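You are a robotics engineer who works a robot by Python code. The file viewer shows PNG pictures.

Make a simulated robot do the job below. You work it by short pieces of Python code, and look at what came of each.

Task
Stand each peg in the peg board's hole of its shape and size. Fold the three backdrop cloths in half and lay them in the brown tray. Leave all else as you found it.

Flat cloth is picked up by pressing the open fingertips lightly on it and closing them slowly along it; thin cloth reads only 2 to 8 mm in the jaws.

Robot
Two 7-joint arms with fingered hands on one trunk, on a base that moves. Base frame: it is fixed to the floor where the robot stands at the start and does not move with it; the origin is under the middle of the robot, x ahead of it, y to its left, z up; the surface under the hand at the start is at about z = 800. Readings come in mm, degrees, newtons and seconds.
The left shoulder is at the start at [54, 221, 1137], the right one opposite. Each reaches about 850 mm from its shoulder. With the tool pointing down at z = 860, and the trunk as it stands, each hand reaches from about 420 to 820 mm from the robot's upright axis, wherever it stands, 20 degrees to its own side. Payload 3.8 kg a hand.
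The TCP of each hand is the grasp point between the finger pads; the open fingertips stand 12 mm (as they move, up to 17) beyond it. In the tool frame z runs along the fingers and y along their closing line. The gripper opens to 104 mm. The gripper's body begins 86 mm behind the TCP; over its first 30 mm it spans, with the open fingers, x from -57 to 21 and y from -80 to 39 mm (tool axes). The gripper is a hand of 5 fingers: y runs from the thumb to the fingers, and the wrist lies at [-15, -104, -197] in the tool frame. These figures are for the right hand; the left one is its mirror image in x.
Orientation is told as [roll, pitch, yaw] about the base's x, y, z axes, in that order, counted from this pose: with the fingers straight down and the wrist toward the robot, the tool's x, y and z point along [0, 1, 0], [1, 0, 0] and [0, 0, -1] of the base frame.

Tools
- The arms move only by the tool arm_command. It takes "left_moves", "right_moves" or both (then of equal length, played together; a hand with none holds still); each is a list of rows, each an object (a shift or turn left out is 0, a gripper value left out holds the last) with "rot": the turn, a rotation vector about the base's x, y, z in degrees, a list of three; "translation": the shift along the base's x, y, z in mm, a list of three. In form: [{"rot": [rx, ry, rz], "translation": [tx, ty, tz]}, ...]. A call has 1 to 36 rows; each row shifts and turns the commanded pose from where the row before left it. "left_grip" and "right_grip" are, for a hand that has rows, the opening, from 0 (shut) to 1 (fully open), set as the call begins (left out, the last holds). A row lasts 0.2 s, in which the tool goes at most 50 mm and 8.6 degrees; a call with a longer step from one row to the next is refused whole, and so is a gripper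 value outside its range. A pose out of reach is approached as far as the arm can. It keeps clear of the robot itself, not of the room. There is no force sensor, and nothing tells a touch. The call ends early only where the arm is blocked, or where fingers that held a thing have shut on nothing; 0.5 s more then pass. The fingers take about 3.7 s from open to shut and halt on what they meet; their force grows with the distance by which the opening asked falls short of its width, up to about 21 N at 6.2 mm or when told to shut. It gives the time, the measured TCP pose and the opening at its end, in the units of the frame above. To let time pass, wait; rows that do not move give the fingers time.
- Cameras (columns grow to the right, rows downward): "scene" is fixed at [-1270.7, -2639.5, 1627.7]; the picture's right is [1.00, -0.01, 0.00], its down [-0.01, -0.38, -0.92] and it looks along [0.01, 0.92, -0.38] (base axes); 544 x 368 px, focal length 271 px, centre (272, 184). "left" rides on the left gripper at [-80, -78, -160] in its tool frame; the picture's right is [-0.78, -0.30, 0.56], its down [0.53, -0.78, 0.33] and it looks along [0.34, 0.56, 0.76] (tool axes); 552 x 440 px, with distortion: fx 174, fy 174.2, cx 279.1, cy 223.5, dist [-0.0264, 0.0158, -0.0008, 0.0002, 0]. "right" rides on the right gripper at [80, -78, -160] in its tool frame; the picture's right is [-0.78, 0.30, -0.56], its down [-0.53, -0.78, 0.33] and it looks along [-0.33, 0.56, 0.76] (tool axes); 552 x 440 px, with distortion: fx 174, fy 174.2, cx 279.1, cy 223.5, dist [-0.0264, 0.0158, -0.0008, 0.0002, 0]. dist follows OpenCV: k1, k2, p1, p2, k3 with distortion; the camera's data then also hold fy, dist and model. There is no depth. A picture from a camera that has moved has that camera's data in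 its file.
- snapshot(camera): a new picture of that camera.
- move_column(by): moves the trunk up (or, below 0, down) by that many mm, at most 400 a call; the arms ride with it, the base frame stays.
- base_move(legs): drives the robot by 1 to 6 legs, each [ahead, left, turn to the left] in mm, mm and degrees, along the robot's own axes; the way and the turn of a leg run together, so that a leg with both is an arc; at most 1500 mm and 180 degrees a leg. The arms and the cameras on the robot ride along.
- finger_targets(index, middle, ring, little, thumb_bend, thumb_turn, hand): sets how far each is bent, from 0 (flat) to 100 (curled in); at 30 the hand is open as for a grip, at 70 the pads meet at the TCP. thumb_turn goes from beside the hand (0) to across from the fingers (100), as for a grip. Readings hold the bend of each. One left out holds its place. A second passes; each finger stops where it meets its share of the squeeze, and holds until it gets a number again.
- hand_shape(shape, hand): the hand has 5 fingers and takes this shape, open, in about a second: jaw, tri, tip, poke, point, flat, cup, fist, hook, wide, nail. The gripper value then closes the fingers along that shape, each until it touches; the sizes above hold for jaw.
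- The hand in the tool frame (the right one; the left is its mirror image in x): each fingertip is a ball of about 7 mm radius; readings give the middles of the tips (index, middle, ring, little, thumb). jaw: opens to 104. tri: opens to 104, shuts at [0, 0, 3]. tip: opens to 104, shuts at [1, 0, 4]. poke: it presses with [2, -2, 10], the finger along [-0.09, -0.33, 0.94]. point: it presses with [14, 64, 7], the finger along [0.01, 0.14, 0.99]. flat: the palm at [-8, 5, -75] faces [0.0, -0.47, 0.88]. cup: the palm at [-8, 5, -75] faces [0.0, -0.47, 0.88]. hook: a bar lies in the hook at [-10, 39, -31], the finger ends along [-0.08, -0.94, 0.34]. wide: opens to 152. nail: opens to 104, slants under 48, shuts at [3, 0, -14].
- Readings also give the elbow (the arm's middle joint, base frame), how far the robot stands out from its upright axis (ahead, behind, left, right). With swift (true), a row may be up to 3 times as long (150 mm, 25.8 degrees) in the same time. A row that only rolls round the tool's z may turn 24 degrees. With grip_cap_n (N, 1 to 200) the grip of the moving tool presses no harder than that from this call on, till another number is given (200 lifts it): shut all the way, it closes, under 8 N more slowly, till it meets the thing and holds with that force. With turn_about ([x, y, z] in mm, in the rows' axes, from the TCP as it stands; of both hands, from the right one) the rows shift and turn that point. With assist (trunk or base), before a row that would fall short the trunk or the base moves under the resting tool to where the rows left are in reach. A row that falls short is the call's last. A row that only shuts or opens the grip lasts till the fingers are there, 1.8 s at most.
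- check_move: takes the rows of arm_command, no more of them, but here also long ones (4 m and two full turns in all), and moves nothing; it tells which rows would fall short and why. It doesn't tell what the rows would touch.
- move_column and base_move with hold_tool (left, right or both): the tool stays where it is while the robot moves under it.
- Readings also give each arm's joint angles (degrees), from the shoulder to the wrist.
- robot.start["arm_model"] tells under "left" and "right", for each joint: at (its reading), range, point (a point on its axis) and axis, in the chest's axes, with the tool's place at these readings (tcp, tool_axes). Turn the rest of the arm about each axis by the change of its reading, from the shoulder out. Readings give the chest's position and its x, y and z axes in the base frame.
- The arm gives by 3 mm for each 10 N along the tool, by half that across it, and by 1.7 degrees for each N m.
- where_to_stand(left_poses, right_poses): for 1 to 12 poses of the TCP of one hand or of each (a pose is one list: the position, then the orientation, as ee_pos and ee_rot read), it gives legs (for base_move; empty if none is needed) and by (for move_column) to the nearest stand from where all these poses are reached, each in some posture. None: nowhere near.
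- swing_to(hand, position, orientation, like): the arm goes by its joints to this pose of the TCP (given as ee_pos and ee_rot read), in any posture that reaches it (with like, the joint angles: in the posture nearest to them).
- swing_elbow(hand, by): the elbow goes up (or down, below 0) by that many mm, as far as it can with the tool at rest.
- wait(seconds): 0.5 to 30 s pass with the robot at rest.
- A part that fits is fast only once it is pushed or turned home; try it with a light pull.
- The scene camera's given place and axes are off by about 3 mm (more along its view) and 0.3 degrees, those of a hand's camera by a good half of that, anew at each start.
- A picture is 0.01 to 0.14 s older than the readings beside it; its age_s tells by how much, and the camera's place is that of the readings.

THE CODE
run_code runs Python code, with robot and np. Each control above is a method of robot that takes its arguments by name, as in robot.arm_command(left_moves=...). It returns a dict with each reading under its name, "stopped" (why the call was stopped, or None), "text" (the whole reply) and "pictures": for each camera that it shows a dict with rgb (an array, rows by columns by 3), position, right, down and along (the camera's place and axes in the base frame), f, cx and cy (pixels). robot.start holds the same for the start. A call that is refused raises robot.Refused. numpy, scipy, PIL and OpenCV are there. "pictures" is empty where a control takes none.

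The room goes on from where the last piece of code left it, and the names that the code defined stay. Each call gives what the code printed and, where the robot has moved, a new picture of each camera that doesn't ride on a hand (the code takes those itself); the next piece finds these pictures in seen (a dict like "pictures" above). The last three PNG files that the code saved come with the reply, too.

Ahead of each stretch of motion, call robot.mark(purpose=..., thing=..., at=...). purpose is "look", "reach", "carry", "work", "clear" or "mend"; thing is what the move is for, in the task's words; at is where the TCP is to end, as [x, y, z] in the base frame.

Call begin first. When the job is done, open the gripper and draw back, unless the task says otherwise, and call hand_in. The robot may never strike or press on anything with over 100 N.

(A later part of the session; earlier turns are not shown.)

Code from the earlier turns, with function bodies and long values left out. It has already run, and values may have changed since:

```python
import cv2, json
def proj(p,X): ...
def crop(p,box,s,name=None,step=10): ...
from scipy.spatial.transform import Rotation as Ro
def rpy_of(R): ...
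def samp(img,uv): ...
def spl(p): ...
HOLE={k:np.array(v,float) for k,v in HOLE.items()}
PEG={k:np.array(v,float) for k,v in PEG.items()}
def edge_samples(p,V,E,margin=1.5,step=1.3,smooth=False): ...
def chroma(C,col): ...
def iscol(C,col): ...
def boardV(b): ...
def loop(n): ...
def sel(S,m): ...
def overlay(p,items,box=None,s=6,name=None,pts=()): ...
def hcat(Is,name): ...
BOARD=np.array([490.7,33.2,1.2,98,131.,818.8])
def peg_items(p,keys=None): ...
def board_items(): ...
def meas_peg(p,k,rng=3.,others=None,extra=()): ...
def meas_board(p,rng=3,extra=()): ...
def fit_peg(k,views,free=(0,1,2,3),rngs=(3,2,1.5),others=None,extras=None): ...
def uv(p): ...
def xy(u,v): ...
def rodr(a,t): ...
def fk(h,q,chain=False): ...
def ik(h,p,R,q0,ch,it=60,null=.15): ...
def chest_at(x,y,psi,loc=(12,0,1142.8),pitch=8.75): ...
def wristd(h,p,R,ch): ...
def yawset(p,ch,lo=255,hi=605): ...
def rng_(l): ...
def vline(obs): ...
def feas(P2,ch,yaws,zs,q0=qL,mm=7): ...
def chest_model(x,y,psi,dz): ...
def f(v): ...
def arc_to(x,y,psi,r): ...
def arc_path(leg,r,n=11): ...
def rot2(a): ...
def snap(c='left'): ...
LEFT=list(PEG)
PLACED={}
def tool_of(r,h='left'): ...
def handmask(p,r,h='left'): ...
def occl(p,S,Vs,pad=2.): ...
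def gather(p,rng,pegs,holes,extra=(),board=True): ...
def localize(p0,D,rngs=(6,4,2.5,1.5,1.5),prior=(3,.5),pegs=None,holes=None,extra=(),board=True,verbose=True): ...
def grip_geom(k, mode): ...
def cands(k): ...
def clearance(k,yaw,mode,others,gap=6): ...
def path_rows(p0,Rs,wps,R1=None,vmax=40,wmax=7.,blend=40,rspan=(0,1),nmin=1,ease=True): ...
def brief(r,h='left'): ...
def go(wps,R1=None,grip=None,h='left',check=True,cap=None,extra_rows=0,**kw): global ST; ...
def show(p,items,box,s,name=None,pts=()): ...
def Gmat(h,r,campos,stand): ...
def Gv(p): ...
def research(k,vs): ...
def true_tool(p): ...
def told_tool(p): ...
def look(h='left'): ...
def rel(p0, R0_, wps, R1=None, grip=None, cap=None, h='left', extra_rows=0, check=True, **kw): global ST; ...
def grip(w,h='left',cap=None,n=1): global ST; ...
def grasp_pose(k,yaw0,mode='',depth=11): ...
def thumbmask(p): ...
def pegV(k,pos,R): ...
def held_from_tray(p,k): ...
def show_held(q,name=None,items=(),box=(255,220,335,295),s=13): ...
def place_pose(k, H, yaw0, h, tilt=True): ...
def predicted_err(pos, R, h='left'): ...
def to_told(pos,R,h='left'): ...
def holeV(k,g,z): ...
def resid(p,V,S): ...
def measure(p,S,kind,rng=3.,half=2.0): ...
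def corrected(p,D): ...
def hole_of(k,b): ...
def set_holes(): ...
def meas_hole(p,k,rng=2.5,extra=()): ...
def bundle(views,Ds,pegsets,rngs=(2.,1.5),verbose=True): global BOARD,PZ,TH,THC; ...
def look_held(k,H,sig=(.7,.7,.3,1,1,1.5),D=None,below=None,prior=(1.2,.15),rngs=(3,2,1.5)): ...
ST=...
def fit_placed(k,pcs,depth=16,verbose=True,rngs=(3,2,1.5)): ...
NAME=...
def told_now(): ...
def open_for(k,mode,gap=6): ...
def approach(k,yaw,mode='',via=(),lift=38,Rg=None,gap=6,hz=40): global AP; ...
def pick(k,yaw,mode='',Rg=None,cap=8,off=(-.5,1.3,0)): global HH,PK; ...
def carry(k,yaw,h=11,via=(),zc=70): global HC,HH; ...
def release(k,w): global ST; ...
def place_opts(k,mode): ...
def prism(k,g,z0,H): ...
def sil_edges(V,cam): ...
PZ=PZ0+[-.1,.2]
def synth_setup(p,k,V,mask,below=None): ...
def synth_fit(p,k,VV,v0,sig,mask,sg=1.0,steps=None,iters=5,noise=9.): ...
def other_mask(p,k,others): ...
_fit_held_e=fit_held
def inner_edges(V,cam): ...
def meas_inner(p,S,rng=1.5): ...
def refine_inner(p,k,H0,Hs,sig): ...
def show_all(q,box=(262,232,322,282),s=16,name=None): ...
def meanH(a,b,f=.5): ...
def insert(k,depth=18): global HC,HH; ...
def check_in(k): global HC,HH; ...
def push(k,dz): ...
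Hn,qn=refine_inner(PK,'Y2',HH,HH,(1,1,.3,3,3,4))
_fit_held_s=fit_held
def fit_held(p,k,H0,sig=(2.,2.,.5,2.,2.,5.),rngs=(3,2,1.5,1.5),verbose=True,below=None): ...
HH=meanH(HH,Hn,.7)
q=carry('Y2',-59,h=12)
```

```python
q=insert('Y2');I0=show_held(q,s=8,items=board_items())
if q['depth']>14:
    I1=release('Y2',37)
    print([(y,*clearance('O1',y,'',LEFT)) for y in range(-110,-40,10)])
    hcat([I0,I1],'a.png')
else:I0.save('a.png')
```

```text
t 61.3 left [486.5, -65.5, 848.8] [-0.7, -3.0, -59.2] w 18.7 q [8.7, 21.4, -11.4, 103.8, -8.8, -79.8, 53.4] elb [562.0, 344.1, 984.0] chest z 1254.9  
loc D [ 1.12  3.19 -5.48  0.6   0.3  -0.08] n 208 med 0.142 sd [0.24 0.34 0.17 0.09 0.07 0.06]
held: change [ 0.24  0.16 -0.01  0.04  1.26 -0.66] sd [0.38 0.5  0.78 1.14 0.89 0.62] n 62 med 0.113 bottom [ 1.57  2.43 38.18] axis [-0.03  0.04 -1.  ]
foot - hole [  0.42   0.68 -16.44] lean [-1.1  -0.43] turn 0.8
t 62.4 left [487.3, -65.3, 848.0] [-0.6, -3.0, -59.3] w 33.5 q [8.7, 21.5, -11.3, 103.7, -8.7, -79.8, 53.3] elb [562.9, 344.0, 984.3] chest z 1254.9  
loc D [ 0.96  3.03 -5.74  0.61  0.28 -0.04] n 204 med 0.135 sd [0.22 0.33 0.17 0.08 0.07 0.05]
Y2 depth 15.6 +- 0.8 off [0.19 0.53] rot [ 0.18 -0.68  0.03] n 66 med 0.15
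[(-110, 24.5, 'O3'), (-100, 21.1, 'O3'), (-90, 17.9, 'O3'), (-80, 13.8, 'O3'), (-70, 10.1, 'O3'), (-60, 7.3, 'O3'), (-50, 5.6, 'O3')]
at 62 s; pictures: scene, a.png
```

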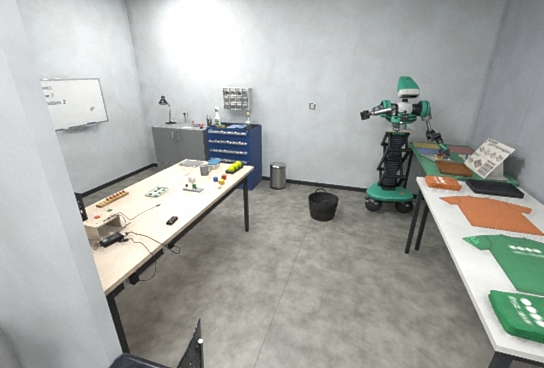

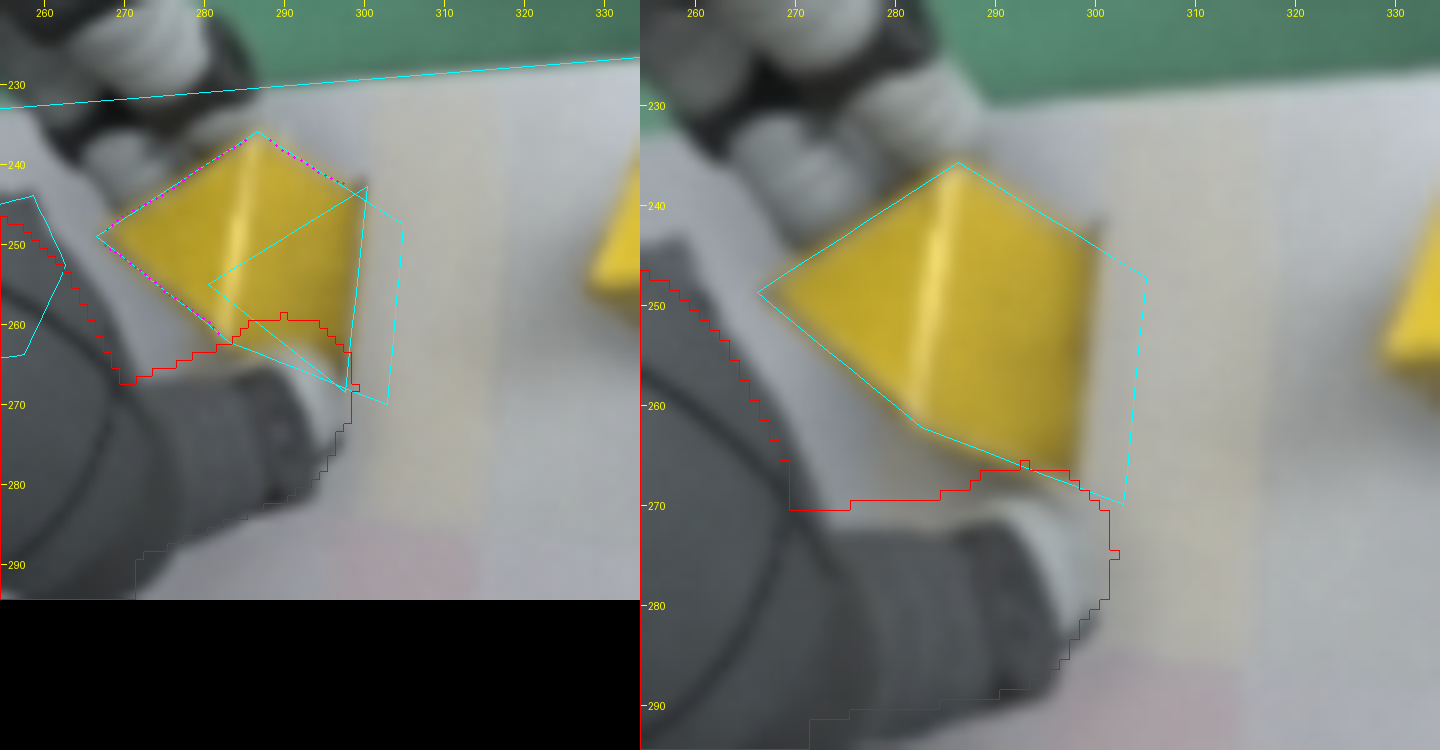

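```python
pc=approach('O1',-80,lift=40);I1=show(pc,peg_items(pc,LEFT),(240,200,350,310),7)
q=pick('O1',-80,off=(-.8,1.0,0));hcat([I1,show_held(q,box=(262,228,322,282),s=14)],'a.png')
```

```text
t 65.2 left [841.9, 11.5, 886.3] [-0.1, -0.6, -80.2] w 24.6 q [-16.8, 49.0, 35.6, 83.4, 58.3, -57.2, -12.2] elb [705.0, 420.0, 1078.0] chest z 1256.1  
loc D [ 2.31  3.26 -6.33  0.76  0.34 -0.07] n 210 med 0.214 sd [0.36 0.38 0.33 0.09 0.07 0.06]
peg change [-0.08  0.16  0.    0.  ] (np.float64(0.35267760793950176), 53, np.float64(0.04142714322640732))
t 66.5 left [841.5, 9.5, 845.2] [0.4, -0.6, -79.7] w 24.6 q [-14.2, 47.1, 30.8, 78.8, 56.6, -52.1, -13.9] elb [696.0, 414.0, 1067.0] chest z 1256.1  
t 68.0 left [841.5, 9.5, 845.0] [0.5, -0.6, -79.7] w 8.2 q [-14.2, 47.0, 30.8, 78.8, 56.5, -52.0, -13.9] elb [696.0, 414.0, 1067.0] chest z 1256.1  
  tips [[-9.6, 11.6, 3.7], [9.3, 12.1, 4.0], [0.1, -10.9, 3.2]] [66.0, 67.0, 99.0, 100.0, 67.0, 100.0]
loc D [ 2.13  3.72 -6.36  0.77  0.31 -0.12] n 158 med 0.206 sd [0.22 0.21 0.25 0.06 0.06 0.05]
held: change [-0.06  1.9  -0.11  5.15  0.84  0.  ] sd [0.19 0.21 0.3  0.44 0.41 0.01] n 60 med 0.182 bottom [ 1.26 -0.16 37.67] axis [-0.01  0.09 -1.  ]
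at 68 s; pictures: scene, a.png
```

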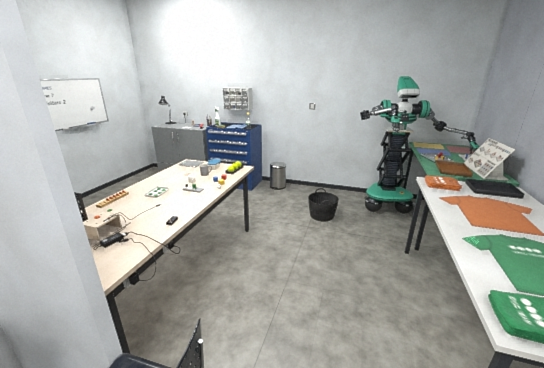

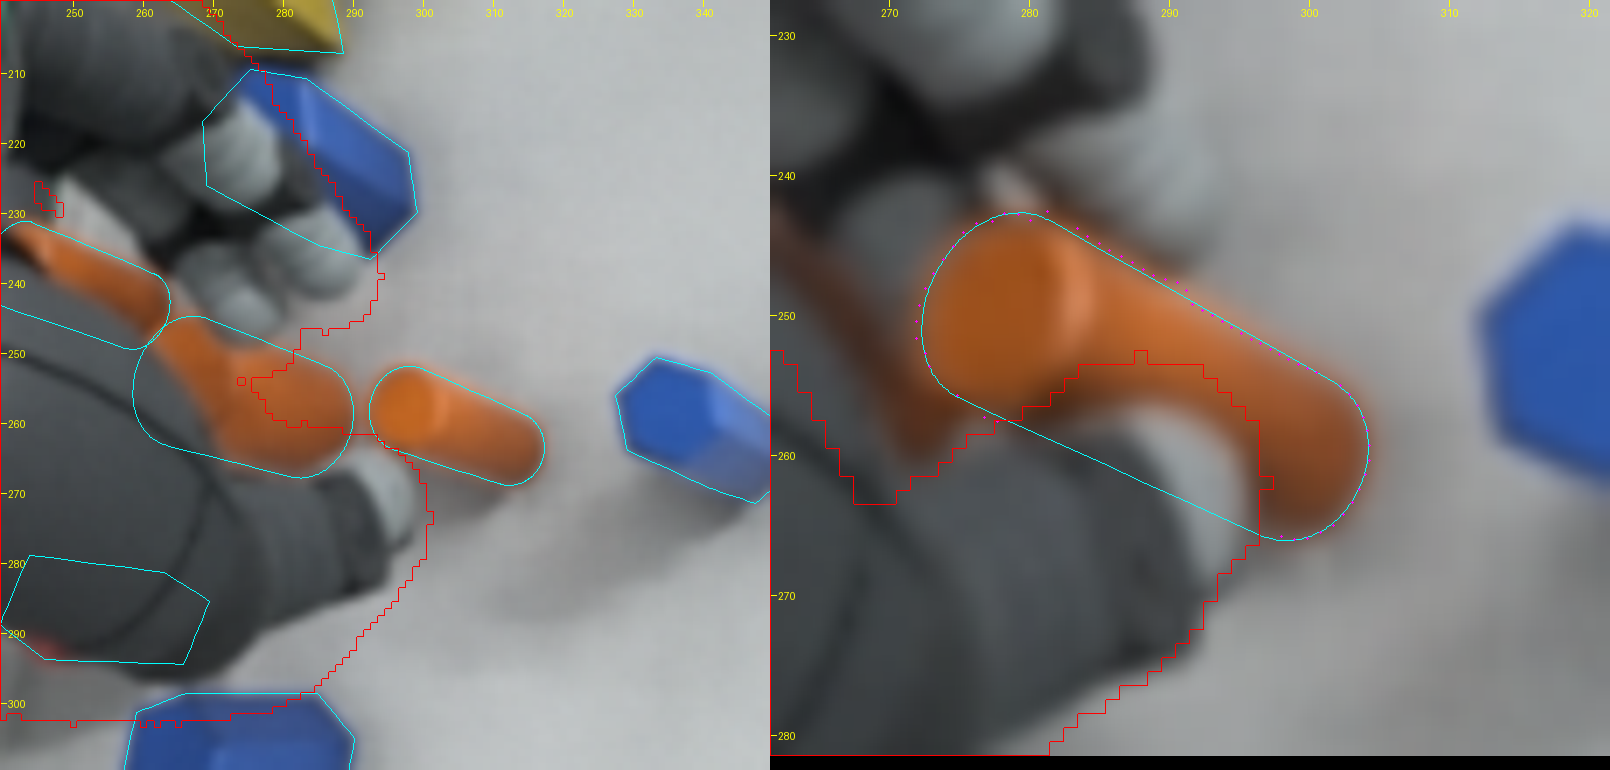

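```python
q=carry('O1',-78,h=13);show_held(q,'a.png',box=(262,228,322,282),s=14,items=board_items())
```

```text
to [420.6   -1.34 873.37] [ -0.53  -4.92 -78.  ] elbow [575.15 395.04 981.11] margin 22.82893963824499
t 71.6 left [420.7, -3.8, 877.3] [-0.8, -5.7, -78.1] w 7.8 q [-1.3, 26.1, -16.2, 121.8, -5.2, -77.7, 46.1] elb [589.1, 388.0, 987.1] chest z 1255.3  
loc D [ 0.7   4.39 -4.8   0.53  0.16 -0.29] n 284 med 0.189 sd [0.23 0.38 0.3  0.08 0.07 0.04]
held: change [-0.   -0.11 -0.04  1.5  -1.02 -0.  ] sd [0.21 0.24 0.38 0.53 0.43 0.01] n 67 med 0.228 bottom [ 0.76 -0.99 37.56] axis [ 0.01  0.11 -0.99]
foot - hole [-2.57  1.38 13.18] lean [ 1.56 -1.03] turn -0.1
at 72 s; pictures: scene, a.png
```

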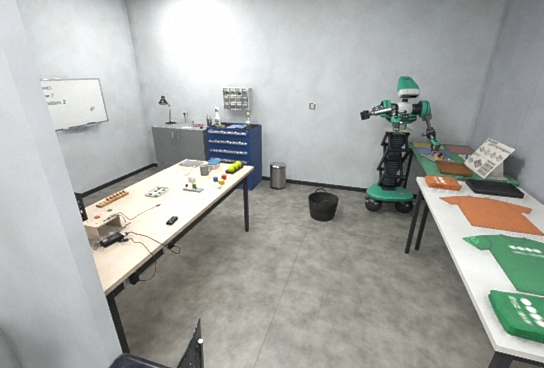

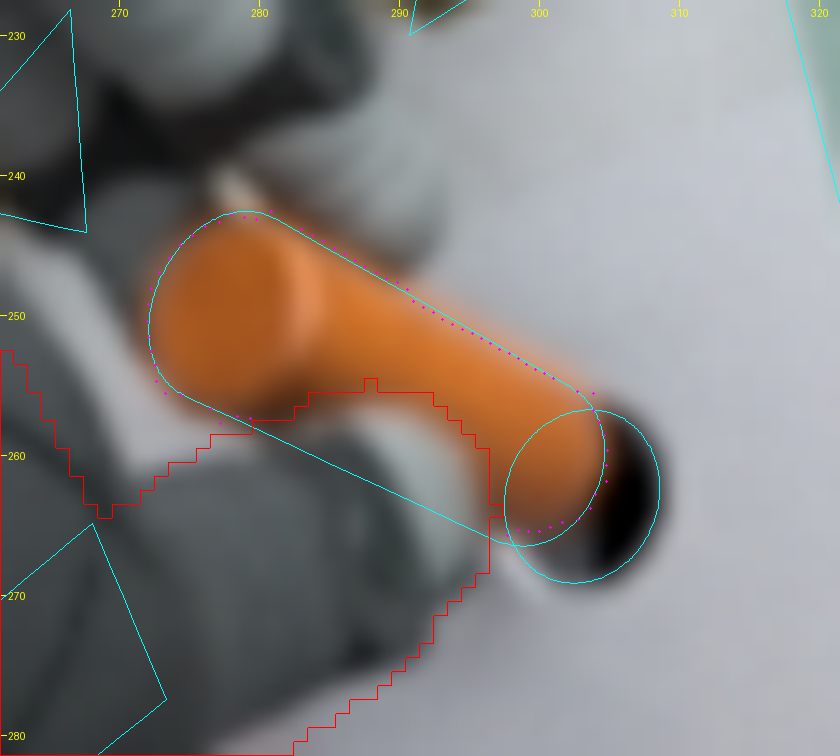

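```python
q=insert('O1');I0=show_held(q,s=8,items=board_items())
if q['depth']>14:
    I1=release('O1',27);hcat([I0,I1],'a.png')
else:I0.save('a.png')
for k in ['B2','B3','R1']:print(k,[(round(float(y)),*clearance(k,y,m,LEFT)) for y,m in cands(k)+[(PEG[k][3],'')]])
```

```text
t 73.7 left [421.8, -4.4, 853.9] [0.5, -7.8, -78.3] w 8.6 q [-3.0, 25.8, -17.8, 118.6, -9.9, -72.7, 48.1] elb [588.0, 397.0, 985.1] chest z 1255.3  
loc D [ 0.25  4.52 -4.9   0.5   0.11 -0.25] n 258 med 0.156 sd [0.18 0.38 0.32 0.09 0.07 0.07]
held: change [ 0.47  0.03 -6.26 -2.4  -2.94 -0.  ] sd [0.43 0.48 0.83 1.15 1.04 0.01] n 52 med 0.278 bottom [-0.19  0.2  31.36] axis [ 0.06  0.07 -1.  ]
foot - hole [-1.73 -0.67 -3.95] lean [2.18 3.72] turn -0.6
B2 [(-85, 3.8, 'R1'), (-25, -0.5, 'R1'), (35, 23.4, 'R1')]
B3 [(-65, 4.5, 'Y3'), (-5, 19.2, 'O2'), (55, 0.3, 'O3')]
R1 [(-38, -2.2, 'B2'), (52, 6.2, 'O3')]
at 74 s; pictures: scene, a.png
```

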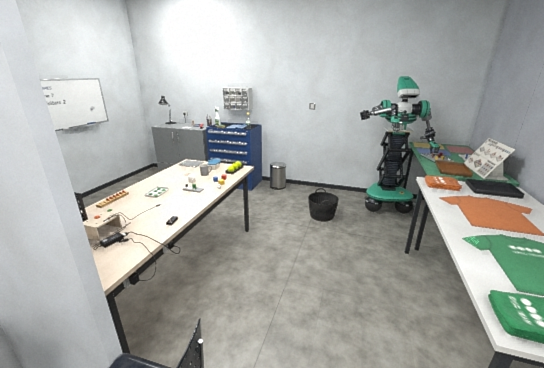

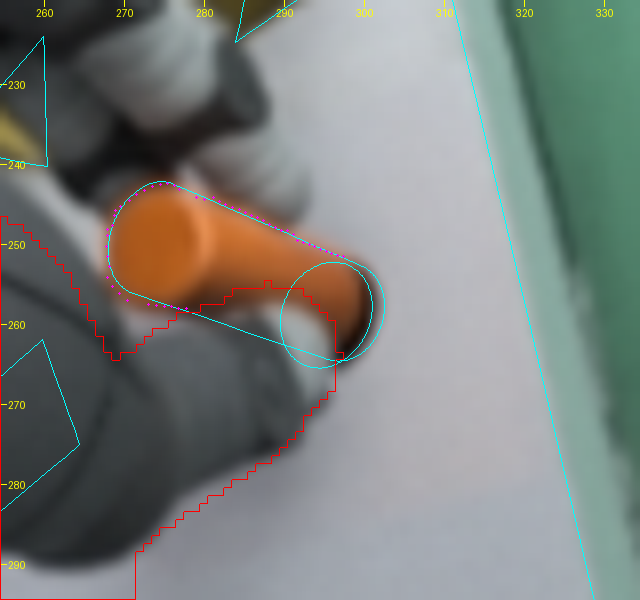

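```python
def synth_round(p,k,VV,v0,sig,mask,sg=1.3,iters=6,noise=9.,cut=None):
    # chroma render of a round peg: top disc + side with smooth shading
    def setup(V):
        u=proj(p,V);x0,y0=np.floor(u.min(0)-6).astype(int);x1,y1=np.ceil(u.max(0)+7).astype(int);n=len(V)//4
        C=p['rgb'][y0:y1,x0:x1].astype(float);hh,ww=C.shape[:2];SS=8
        a,b=u[:n].mean(0),u[3*n:].mean(0);e=(b-a)/np.linalg.norm(b-a);yy,xx=np.mgrid[y0:y1,x0:x1];c=(a+b)/2
        U=((xx-c[0])*e[0]+(yy-c[1])*e[1])/15;W=(-(xx-c[0])*e[1]+(yy-c[1])*e[0])/8
        def cov(q,sg):
            m=np.zeros((hh*SS,ww*SS),np.uint8);cv2.fillConvexPoly(m,cv2.convexHull(np.round(((q-[x0,y0]+.5)*SS-.5)*16).astype(np.int32)),255,cv2.LINE_AA,4)
            return cv2.resize(cv2.GaussianBlur(m.astype(np.float32)/255,(0,0),sg*SS),(ww,hh),interpolation=cv2.INTER_AREA).astype(float)
        tot=cov(u,.8);ok=(cv2.dilate((tot>.5).astype(np.uint8),cv2.getStructuringElement(cv2.MORPH_ELLIPSE,(9,9)))>0)&(mask[y0:y1,x0:x1]==0);ch=chroma(C,'O')
        def res(V,sg,wt=None):
            u=proj(p,V);al=cov(u,sg);tp=cov(u[2*n:3*n],sg);sd=al-tp
            A_=np.stack([tp,tp*U,tp*W,sd,sd*U,sd*W,sd*W*W,sd*U*U,sd*U*W,1-al,(1-al)*U,(1-al)*W],-1)[ok];w=np.ones(len(A_)) if wt is None else wt
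            co=np.linalg.solve(A_.T@(A_*w[:,None])+np.diag([1e-4,.1,.1,1e-4,.1,.1,.5,.5,.5,1e-4,.1,.1]),A_.T@(w*ch[ok]));return A_@co-ch[ok]
        return res
    v=np.array(v0,float);w=1/np.array(sig);steps=np.minimum(np.array(sig)*.3,[.25,.25,.4,.6,.6,.6][:len(v)])
    for it in range(iters):
        if it in(0,2,4):res=setup(VV(v));wt=None
        r=res(VV(v),sg,wt);wt=1/(1+(r/8)**2);r=res(VV(v),sg,wt)
        J=np.stack([(res(VV(v+np.eye(len(v))[i]*steps[i]),sg,wt)-res(VV(v-np.eye(len(v))[i]*steps[i]),sg,wt))/2/steps[i] for i in range(len(v))],1)
        A_=J.T@(J*wt[:,None])/noise**2+np.diag(w*w);v=v-np.linalg.solve(A_,J.T@(wt*r)/noise**2+w*w*v)
    return v,np.sqrt(np.diag(np.linalg.inv(A_))),np.median(np.abs(r))
def held_round(p,k,H0,sig):
    t,R=true_tool(p);c=H0[0]+H0[1][:,2]*PZ[1]*.6
    def pose(v):
        Rr=Ro.from_rotvec(np.r_[v[3:5],0],degrees=True).as_matrix();return c+Rr@(H0[0]-c)+v[:3],Rr@H0[1]
    def VV(v):a,b=pose(v);return pegV(k,t+R@a,R@b)
    m=other_mask(p,k,[o for o in LEFT if o[0] in 'ROY'])
    for o,W in PLACED.items():
        u=proj(p,W)
        if u.min()>-3000 and o!=k:
            mm=np.zeros_like(m);cv2.fillConvexPoly(mm,cv2.convexHull(np.round(u).astype(np.int32)),1);m|=cv2.dilate(mm,np.ones((3,3),np.uint8))
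    v,sd,md=synth_round(p,k,VV,np.zeros(5),sig[:5],m);H=pose(v);q=dict(p);q['V']=VV(v)
    print('round synth',v,'sd',sd,'med',md.round(1),'bottom',H[0],'axis',H[1][:,2],'foot-hole',t+R@H[0]-np.r_[HOLE[k][:2],BOARD[5]],'lean',np.degrees((R@H[1])[:2,2]));return H,q
t,R=true_tool(HC);print(t,rpy_of(R),ST['left_fingertips'])
H0=(HH[0]+HH[1][:,2]*3,HH[1])
Hs,qs=held_round(HC,'O1',H0,(2,2,2,4,4))
hcat([overlay(qs,[(qs['V'],sil_edges(qs['V'],qs['position']))]+board_items(),(262,232,312,275),18),crop(qs,(262,232,312,275),18)],'a.png')
```

```text
[419.45  -0.78 849.94] [  0.56  -7.25 -78.63] [[-7.8, 11.3, 3.9], [9.3, 10.4, 2.7], [25.0, -5.2, -65.3], [37.6, -5.2, -71.4], [0.6, -12.6, 2.9]]
round synth [-2.32 -3.06 -3.24 -6.59  5.69] sd [0.36 0.4  0.69 0.27 0.26] med 2.6 bottom [ 0.42  0.53 25.2 ] axis [-0.04 -0.04 -1.  ] foot-hole [-1.29 -0.13  2.2 ] lean [-4.69  9.01]
at 74 s; pictures: a.png
```

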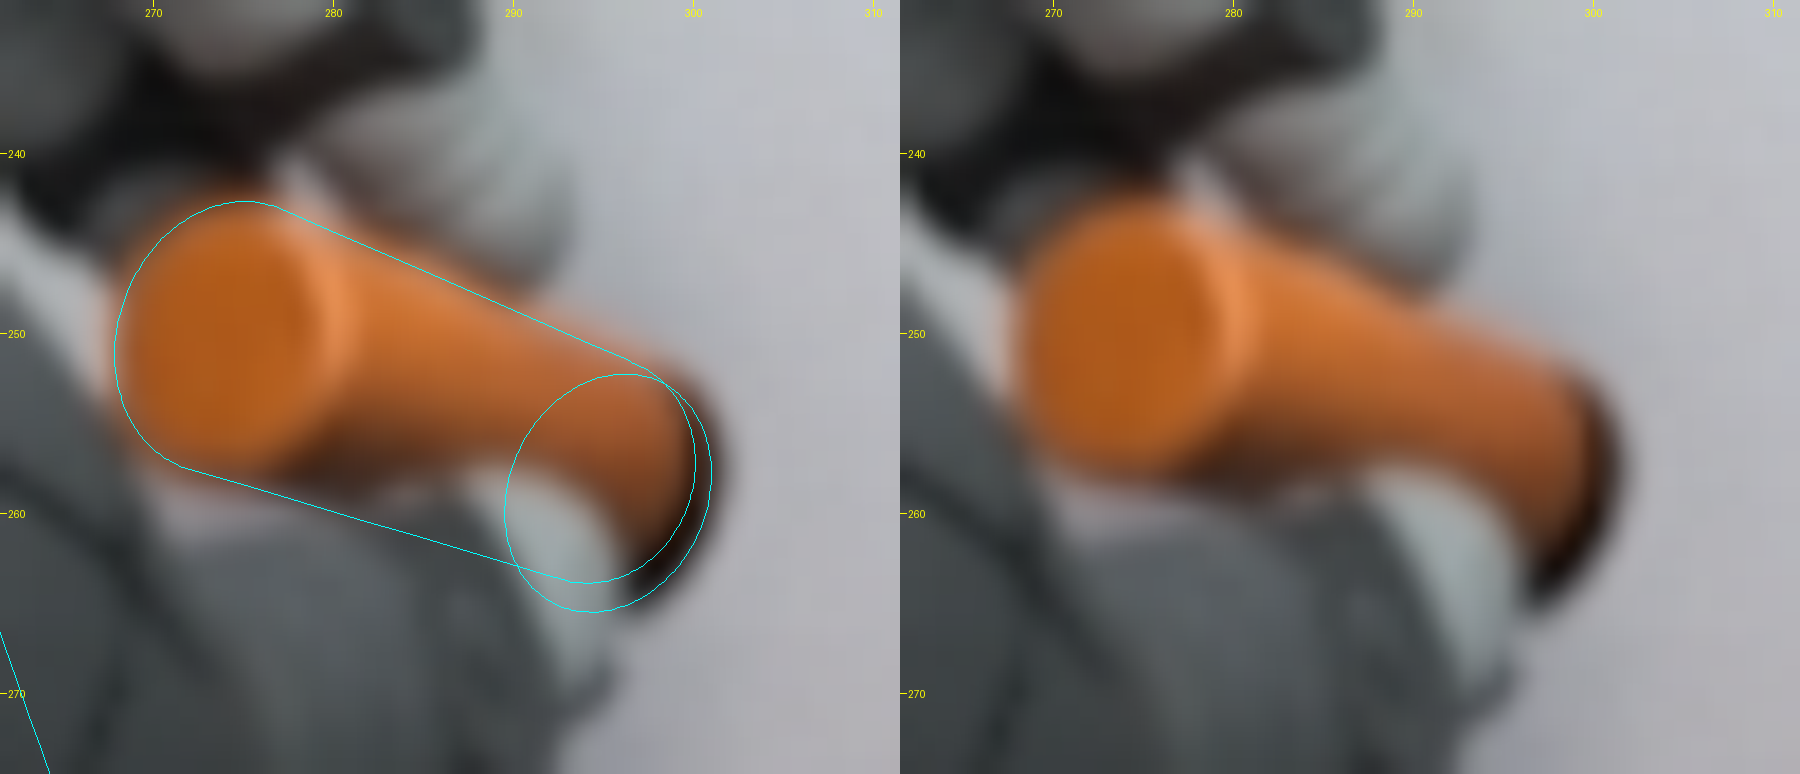

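```python
Hs,qs=held_round(HC,'O1',(np.array([-.3,-.3,27.3]),Hs[1]),(2,2,.4,4,4))
robot.mark(purpose='mend',thing=NAME['O1'],at=[421,-3,856])
ST=robot.arm_command(left_moves=[{'translation':[0,0,7]},{'translation':[0,0,7]},{'translation':[0,0,3]}]);brief(ST)
HC,He,q=look_held('O1',Hs,sig=(1.5,1.5,.4,3,3,.01),D=HC['D'],prior=(.6,.1))
Hs2,qs=held_round(HC,'O1',Hs,(2,2,.4,4,4));print(ST['left_fingertips'])
hcat([show_held(q,box=(262,232,312,275),s=18,items=board_items()),overlay(qs,[(qs['V'],sil_edges(qs['V'],qs['position']))],(262,232,312,275),18)],'a.png')
```

```text
round synth [ 1.5   1.66 -0.55  0.27 -0.34] sd [0.19 0.21 0.35 0.27 0.22] med 2.9 bottom [ 1.03  1.23 26.76] axis [-0.03 -0.04 -1.  ] foot-hole [-0.5  -0.87  0.75] lean [-4.3   8.82]
t 74.7 left [422.7, -5.1, 863.6] [0.7, -7.3, -78.3] w 9.8 q [-2.3, 25.8, -17.3, 120.0, -8.8, -74.9, 47.0] elb [588.1, 393.1, 985.8] chest z 1255.4  
loc D [ 0.48  4.49 -5.05  0.48  0.1  -0.19] n 280 med 0.167 sd [0.17 0.29 0.24 0.06 0.05 0.05]
held: change [ 0.3   1.56 -0.08  3.26  0.5  -0.  ] sd [0.23 0.26 0.39 0.48 0.39 0.01] n 62 med 0.147 bottom [ 1.58  1.21 26.69] axis [-0.04  0.02 -1.  ]
foot - hole [ 1.4  -1.31 10.76] lean [-4.23  5.06] turn 0.0
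round synth [ 0.04  0.82 -0.27  2.63  1.16] sd [0.19 0.2  0.35 0.25 0.2 ] med 2.8 bottom [ 1.64  0.78 26.49] axis [-0.05  0.01 -1.  ] foot-hole [ 1.37 -0.85 10.92] lean [-5.    5.54]
[[-7.8, 11.3, 3.9], [8.8, 10.4, 3.2], [25.4, -4.3, -65.2], [37.6, -5.2, -71.4], [0.9, -11.3, 3.5]]
at 75 s; pictures: scene, a.png
```

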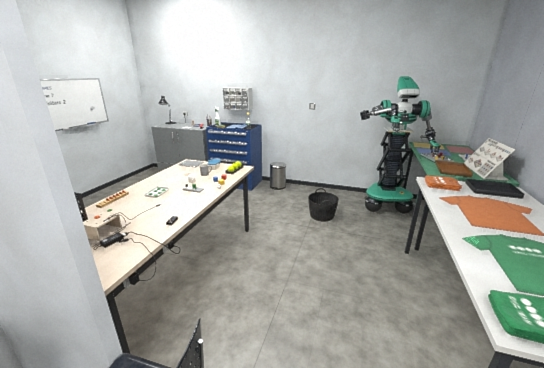

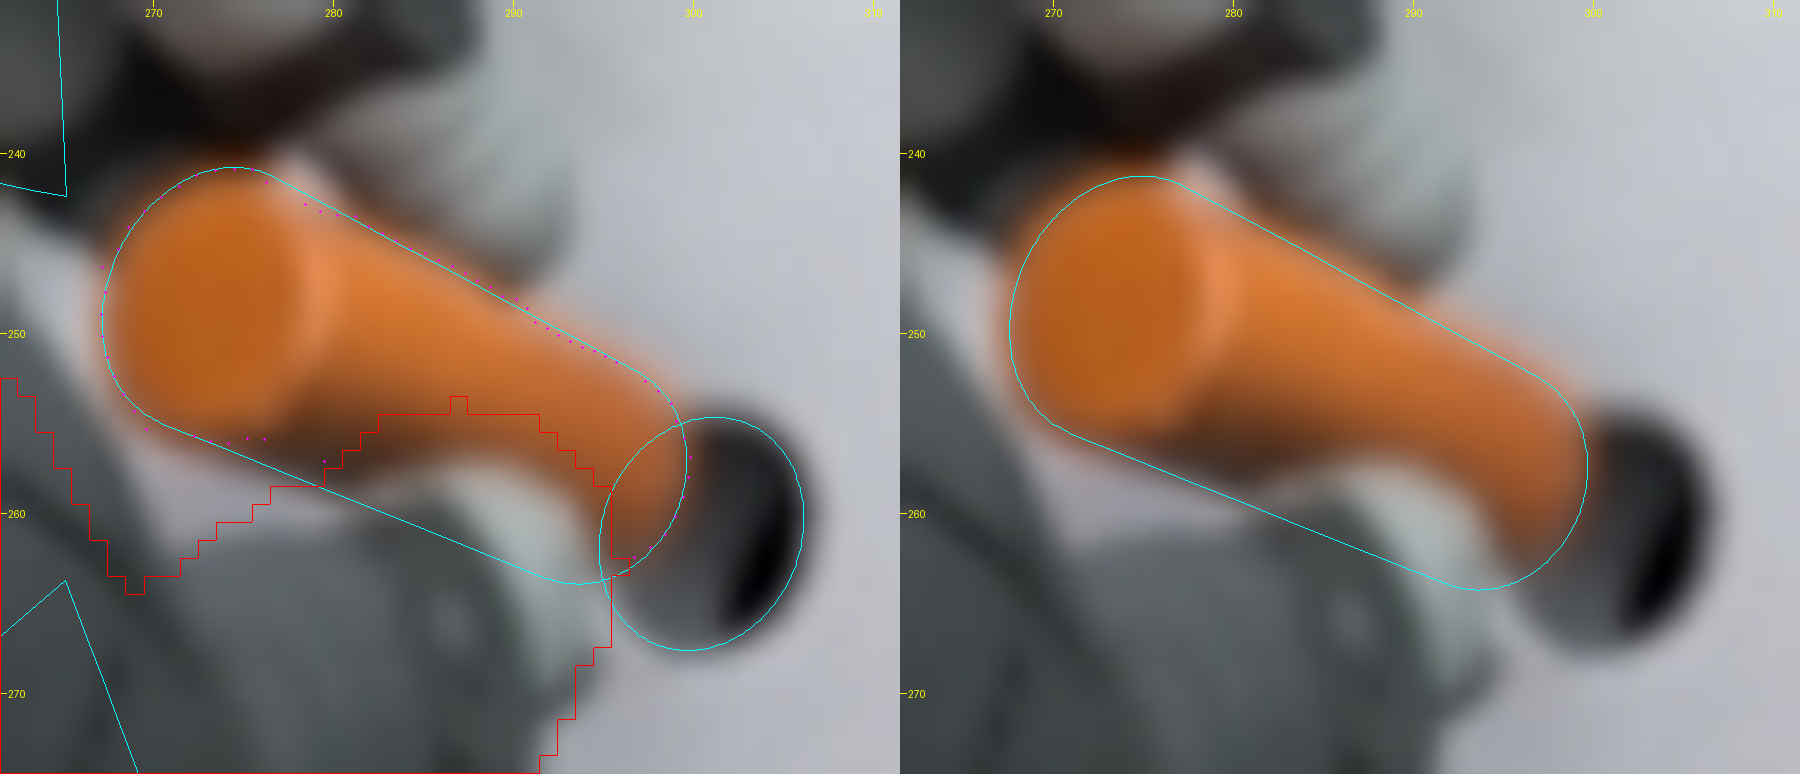

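```python
def look_round(k,H,sig=(.7,.7,.3,1.5,1.5,.01)):
    global HC,HH
    HC,He,q=look_held(k,H,sig=sig,D=HC['D'],prior=(.5,.08));Hs,_=held_round(HC,k,H,sig);HH=meanH(He,Hs);t,R=true_tool(HC)
    q['V']=pegV(k,t+R@HH[0],R@HH[1]);print('=> foot-hole',t+R@HH[0]-np.r_[HOLE[k][:2],BOARD[5]],'lean',np.degrees((R@HH[1])[:2,2]));return q
def align(k,h=2.2):
    t,R=true_tool(HC);g,Rg=place_pose(k,HH,rpy_of(R)[2],h);rel(t,R,[g],Rg,nmin=3,vmax=6,wmax=4,extra_rows=1)
HH=meanH(He,Hs2);align('O1')
q=look_round('O1',HH)
hcat([show_held(q,box=(262,232,312,275),s=18,items=board_items()),crop(q,(262,232,312,275),18)],'a.png')
```

```text
t 75.7 left [423.4, -6.5, 855.8] [-2.5, -1.1, -78.0] w 8.2 q [-0.4, 25.4, -14.4, 117.4, 0.1, -76.6, 44.4] elb [585.9, 384.1, 985.8] chest z 1255.4  
loc D [ 0.75  4.32 -5.26  0.48  0.11 -0.22] n 262 med 0.2 sd [0.18 0.25 0.21 0.06 0.05 0.05]
held: change [-0.39  0.35 -0.01  0.67 -0.59 -0.  ] sd [0.18 0.21 0.28 0.48 0.38 0.01] n 59 med 0.14 bottom [ 0.93  1.02 26.58] axis [-0.04  0.02 -1.  ]
foot - hole [-0.25 -0.47  2.58] lean [ 0.5  -0.63] turn -0.2
round synth [-0.53 -0.32 -0.08  0.42 -0.2 ] sd [0.15 0.17 0.27 0.28 0.22] med 3.2 bottom [ 0.98  0.47 26.52] axis [-0.04  0.02 -1.  ] foot-hole [-0.3   0.08  2.64] lean [ 0.06 -0.46]
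=> foot-hole [-0.27 -0.19  2.61] lean [ 0.28 -0.55]
at 76 s; pictures: scene, a.png
```

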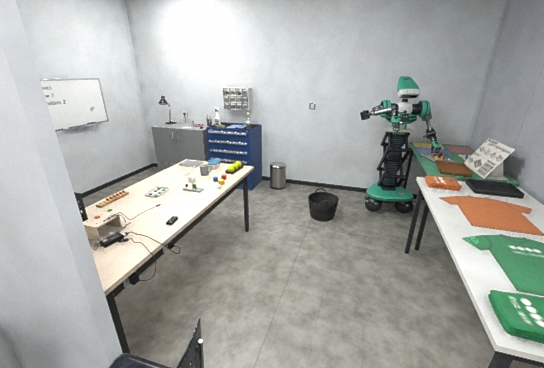

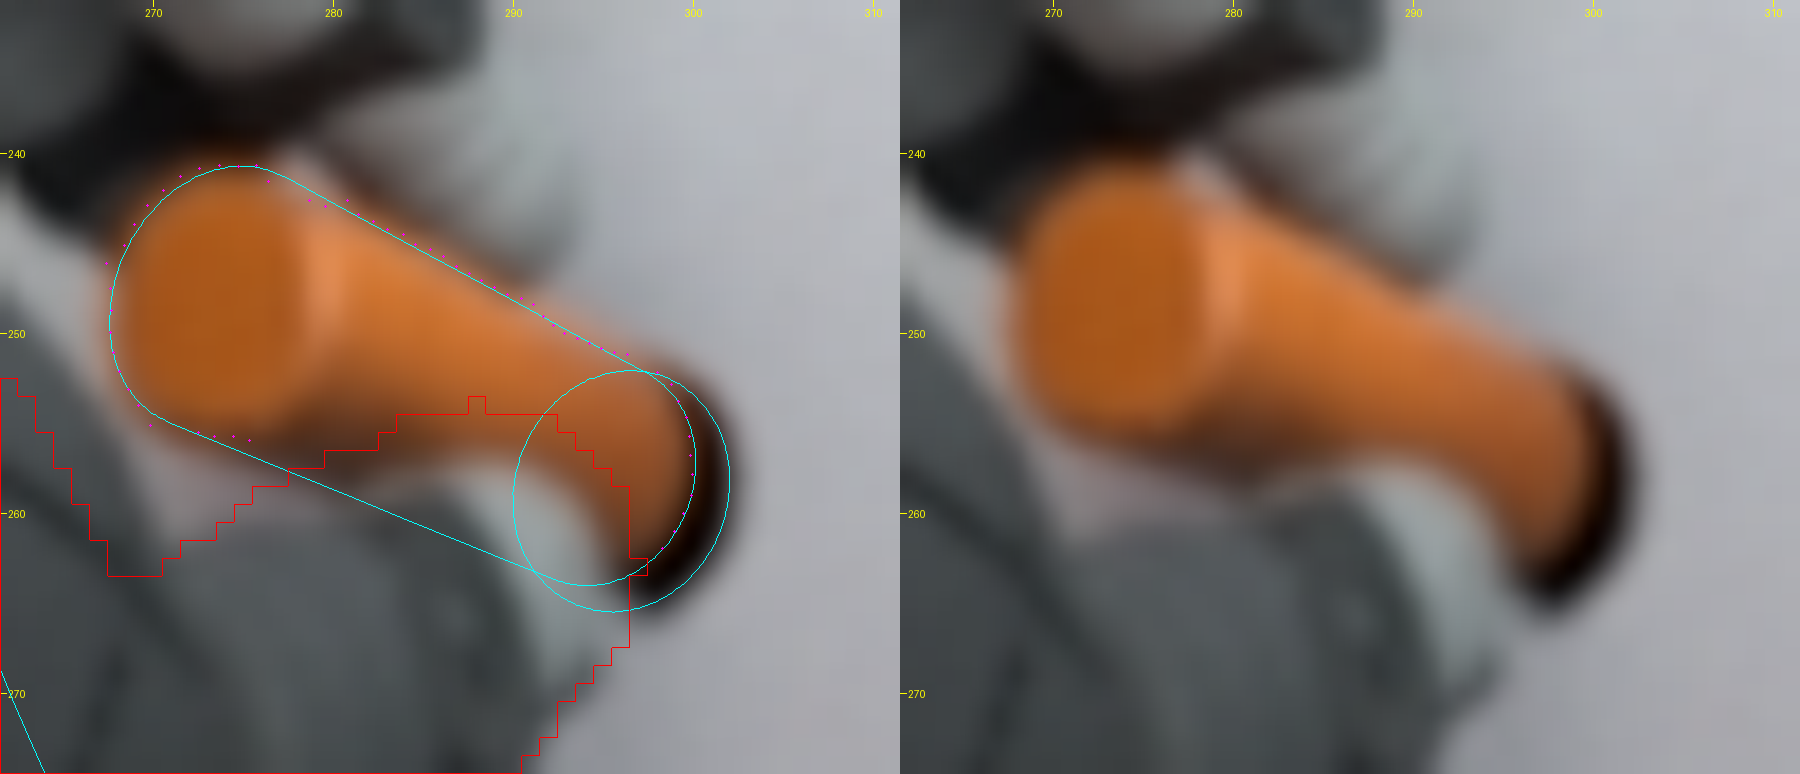

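```python
def enter(k,depth=5,bias=.3):
    t,R=true_tool(HC);g,Rg=place_pose(k,HH,rpy_of(R)[2],0);h=t[2]-g[2]
    d=(t+R@HH[0]);d=np.r_[HOLE[k][:2]-d[:2],0]+R@np.array([-.72,-.7,0])*bias;d[2]=0
    n=max(3,int(np.ceil((h+depth)/3.2)))
    rows=[{'translation':[float(d[0]),float(d[1]),-.8]}]+[{'translation':[0,0,-float(h+depth-.8)/n]}]*n
    globals()['ST']=robot.arm_command(left_moves=rows);brief(ST);t0=t
    q=check_in(k);q['short']=true_tool(HC)[0][2]-(t0[2]-h-depth);print('hand short by',round(q['short'],1));return q
q=enter('O1');hcat([show_held(q,box=(262,232,312,275),s=18,items=board_items()),crop(q,(262,232,312,275),18)],'a.png')
```

```text
t 76.8 left [422.4, -5.7, 853.1] [-2.7, -1.5, -78.1] w 8.2 q [-0.7, 25.3, -14.5, 117.1, -0.3, -75.6, 44.7] elb [585.3, 385.9, 984.9] chest z 1255.3  
loc D [ 0.99  3.69 -4.97  0.58  0.18 -0.19] n 268 med 0.205 sd [0.22 0.41 0.28 0.09 0.07 0.06]
held: change [ 0.2  -0.52  1.55 -1.76 -1.36  0.  ] sd [0.43 0.48 0.84 1.14 1.03 0.01] n 47 med 0.199 bottom [ 0.5   1.08 28.13] axis [-0.02 -0.01 -1.  ]
foot - hole [-1.66 -0.23 -1.51] lean [1.36 1.79] turn -0.2
hand short by 5.0
at 77 s; pictures: scene, a.png
```

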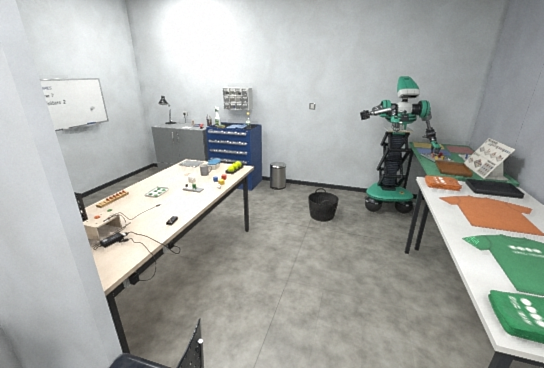

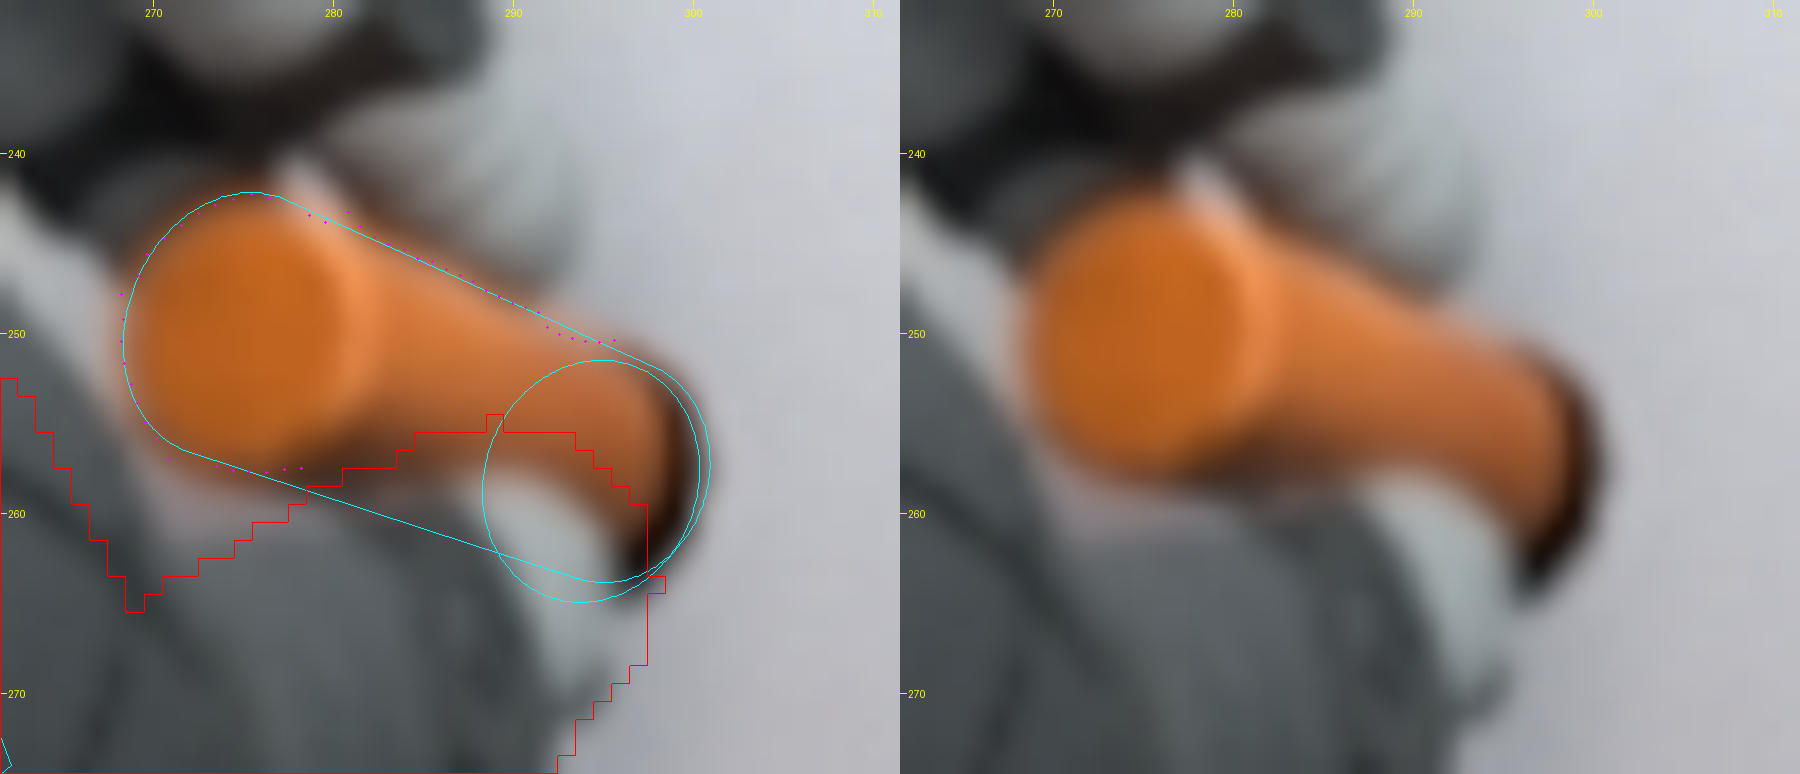

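```python
t,R=true_tool(HC);zf=(R.T@(np.r_[HOLE['O1'][:2],BOARD[5]]-t))[2];print('foot z under load',zf)
Hj,qj=held_round(HC,'O1',(np.array([1,1,zf]),HH[1]),(2,2,.1,4,4))
ST=robot.arm_command(left_moves=[{'translation':[0,0,5]},{'translation':[0,0,4.5]},{'translation':[0,0,0]}]);brief(ST)
q=look_round('O1',(np.array([2.5,2.2,29.1]),Hs2[1]),sig=(2,2,.15,3,3,.01));print(ST['left_fingertips'])
hcat([show_held(q,box=(262,232,312,275),s=18,items=board_items()),crop(q,(262,232,312,275),18)],'a.png')
```

```text
foot z under load 26.542754012959218
round synth [-0.59 -0.41 -0.03 -3.67  3.5 ] sd [0.08 0.1  0.1  0.26 0.2 ] med 2.7 bottom [ 2.1   2.36 26.36] axis [-0.08 -0.07 -0.99] foot-hole [ 0.24 -1.12  0.2 ] lean [-2.81  4.66]
t 77.5 left [423.7, -5.8, 856.4] [-2.5, -1.1, -78.0] w 6.6 q [-0.5, 25.4, -14.3, 117.7, 0.1, -76.7, 44.3] elb [585.9, 385.2, 985.0] chest z 1255.2  
loc D [ 1.05  3.52 -5.1   0.59  0.19 -0.18] n 264 med 0.203 sd [0.18 0.26 0.2  0.06 0.05 0.05]
held: change [-0.33  0.28 -0.01 -0.51 -0.36 -0.  ] sd [0.14 0.17 0.15 0.5  0.38 0.01] n 59 med 0.188 bottom [ 2.    2.72 29.1 ] axis [-0.05 -0.   -1.  ]
foot - hole [ 1.36 -1.59  0.45] lean [-0.29  0.59] turn -0.1
round synth [-0.37 -0.31 -0.15 -0.75  0.3 ] sd [0.1  0.12 0.15 0.29 0.21] med 3.1 bottom [ 2.28  2.26 28.94] axis [-0.06 -0.01 -1.  ] foot-hole [ 1.55 -1.07  0.6 ] lean [-0.97  0.7 ]
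=> foot-hole [ 1.45 -1.33  0.53] lean [-0.63  0.64]
[[-9.5, 11.8, 3.5], [9.0, 12.0, 4.1], [25.4, -4.3, -65.2], [37.6, -5.2, -71.4], [-0.3, -11.8, 3.5]]
at 78 s; pictures: scene, a.png
```

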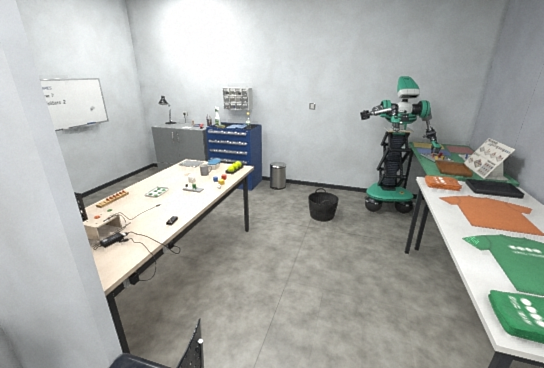

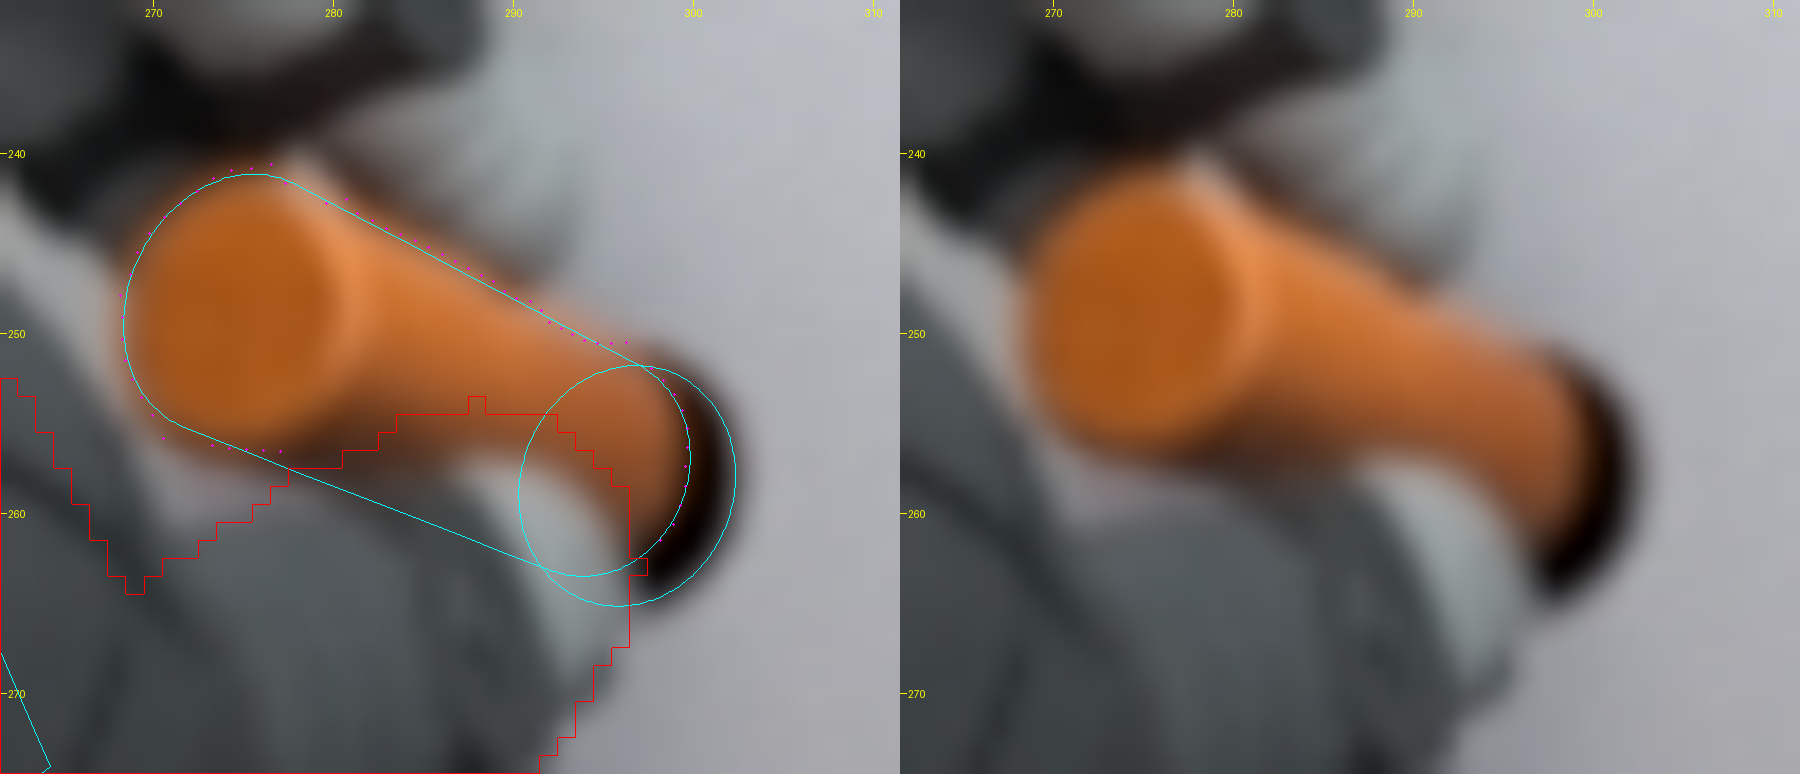

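```python
t0=true_tool(HC)[0]
ST=robot.arm_command(left_moves=[{'translation':[-1.0,.95,.8]},{'translation':[0,0,0]},{'translation':[-.15,.15,-2]},{'translation':[0,0,-2.5]},{'translation':[0,0,-2.5]}]);brief(ST)
q=check_in('O1');print('hand moved',true_tool(HC)[0]-t0)
hcat([show_held(q,box=(262,232,312,275),s=18,items=board_items()),crop(q,(262,232,312,275),18)],'a.png')
```

```text
t 79.0 left [421.8, -5.0, 850.7] [-2.5, -1.0, -78.1] w 6.6 q [-0.7, 25.1, -14.7, 117.0, -0.4, -75.9, 44.6] elb [584.0, 386.0, 985.1] chest z 1255.3  
loc D [ 0.72  4.07 -4.61  0.56  0.2  -0.23] n 265 med 0.18 sd [0.21 0.41 0.28 0.09 0.07 0.06]
held: change [-0.3   0.37 -0.88  0.01  0.08 -0.  ] sd [0.42 0.49 0.84 1.18 0.98 0.01] n 47 med 0.082 bottom [ 1.88  2.85 28.14] axis [-0.05 -0.   -1.  ]
foot - hole [-0.96 -0.43 -4.07] lean [-0.7   0.57] turn -0.1
hand moved [-2.26  1.27 -5.49]
at 79 s; pictures: scene, a.png
```

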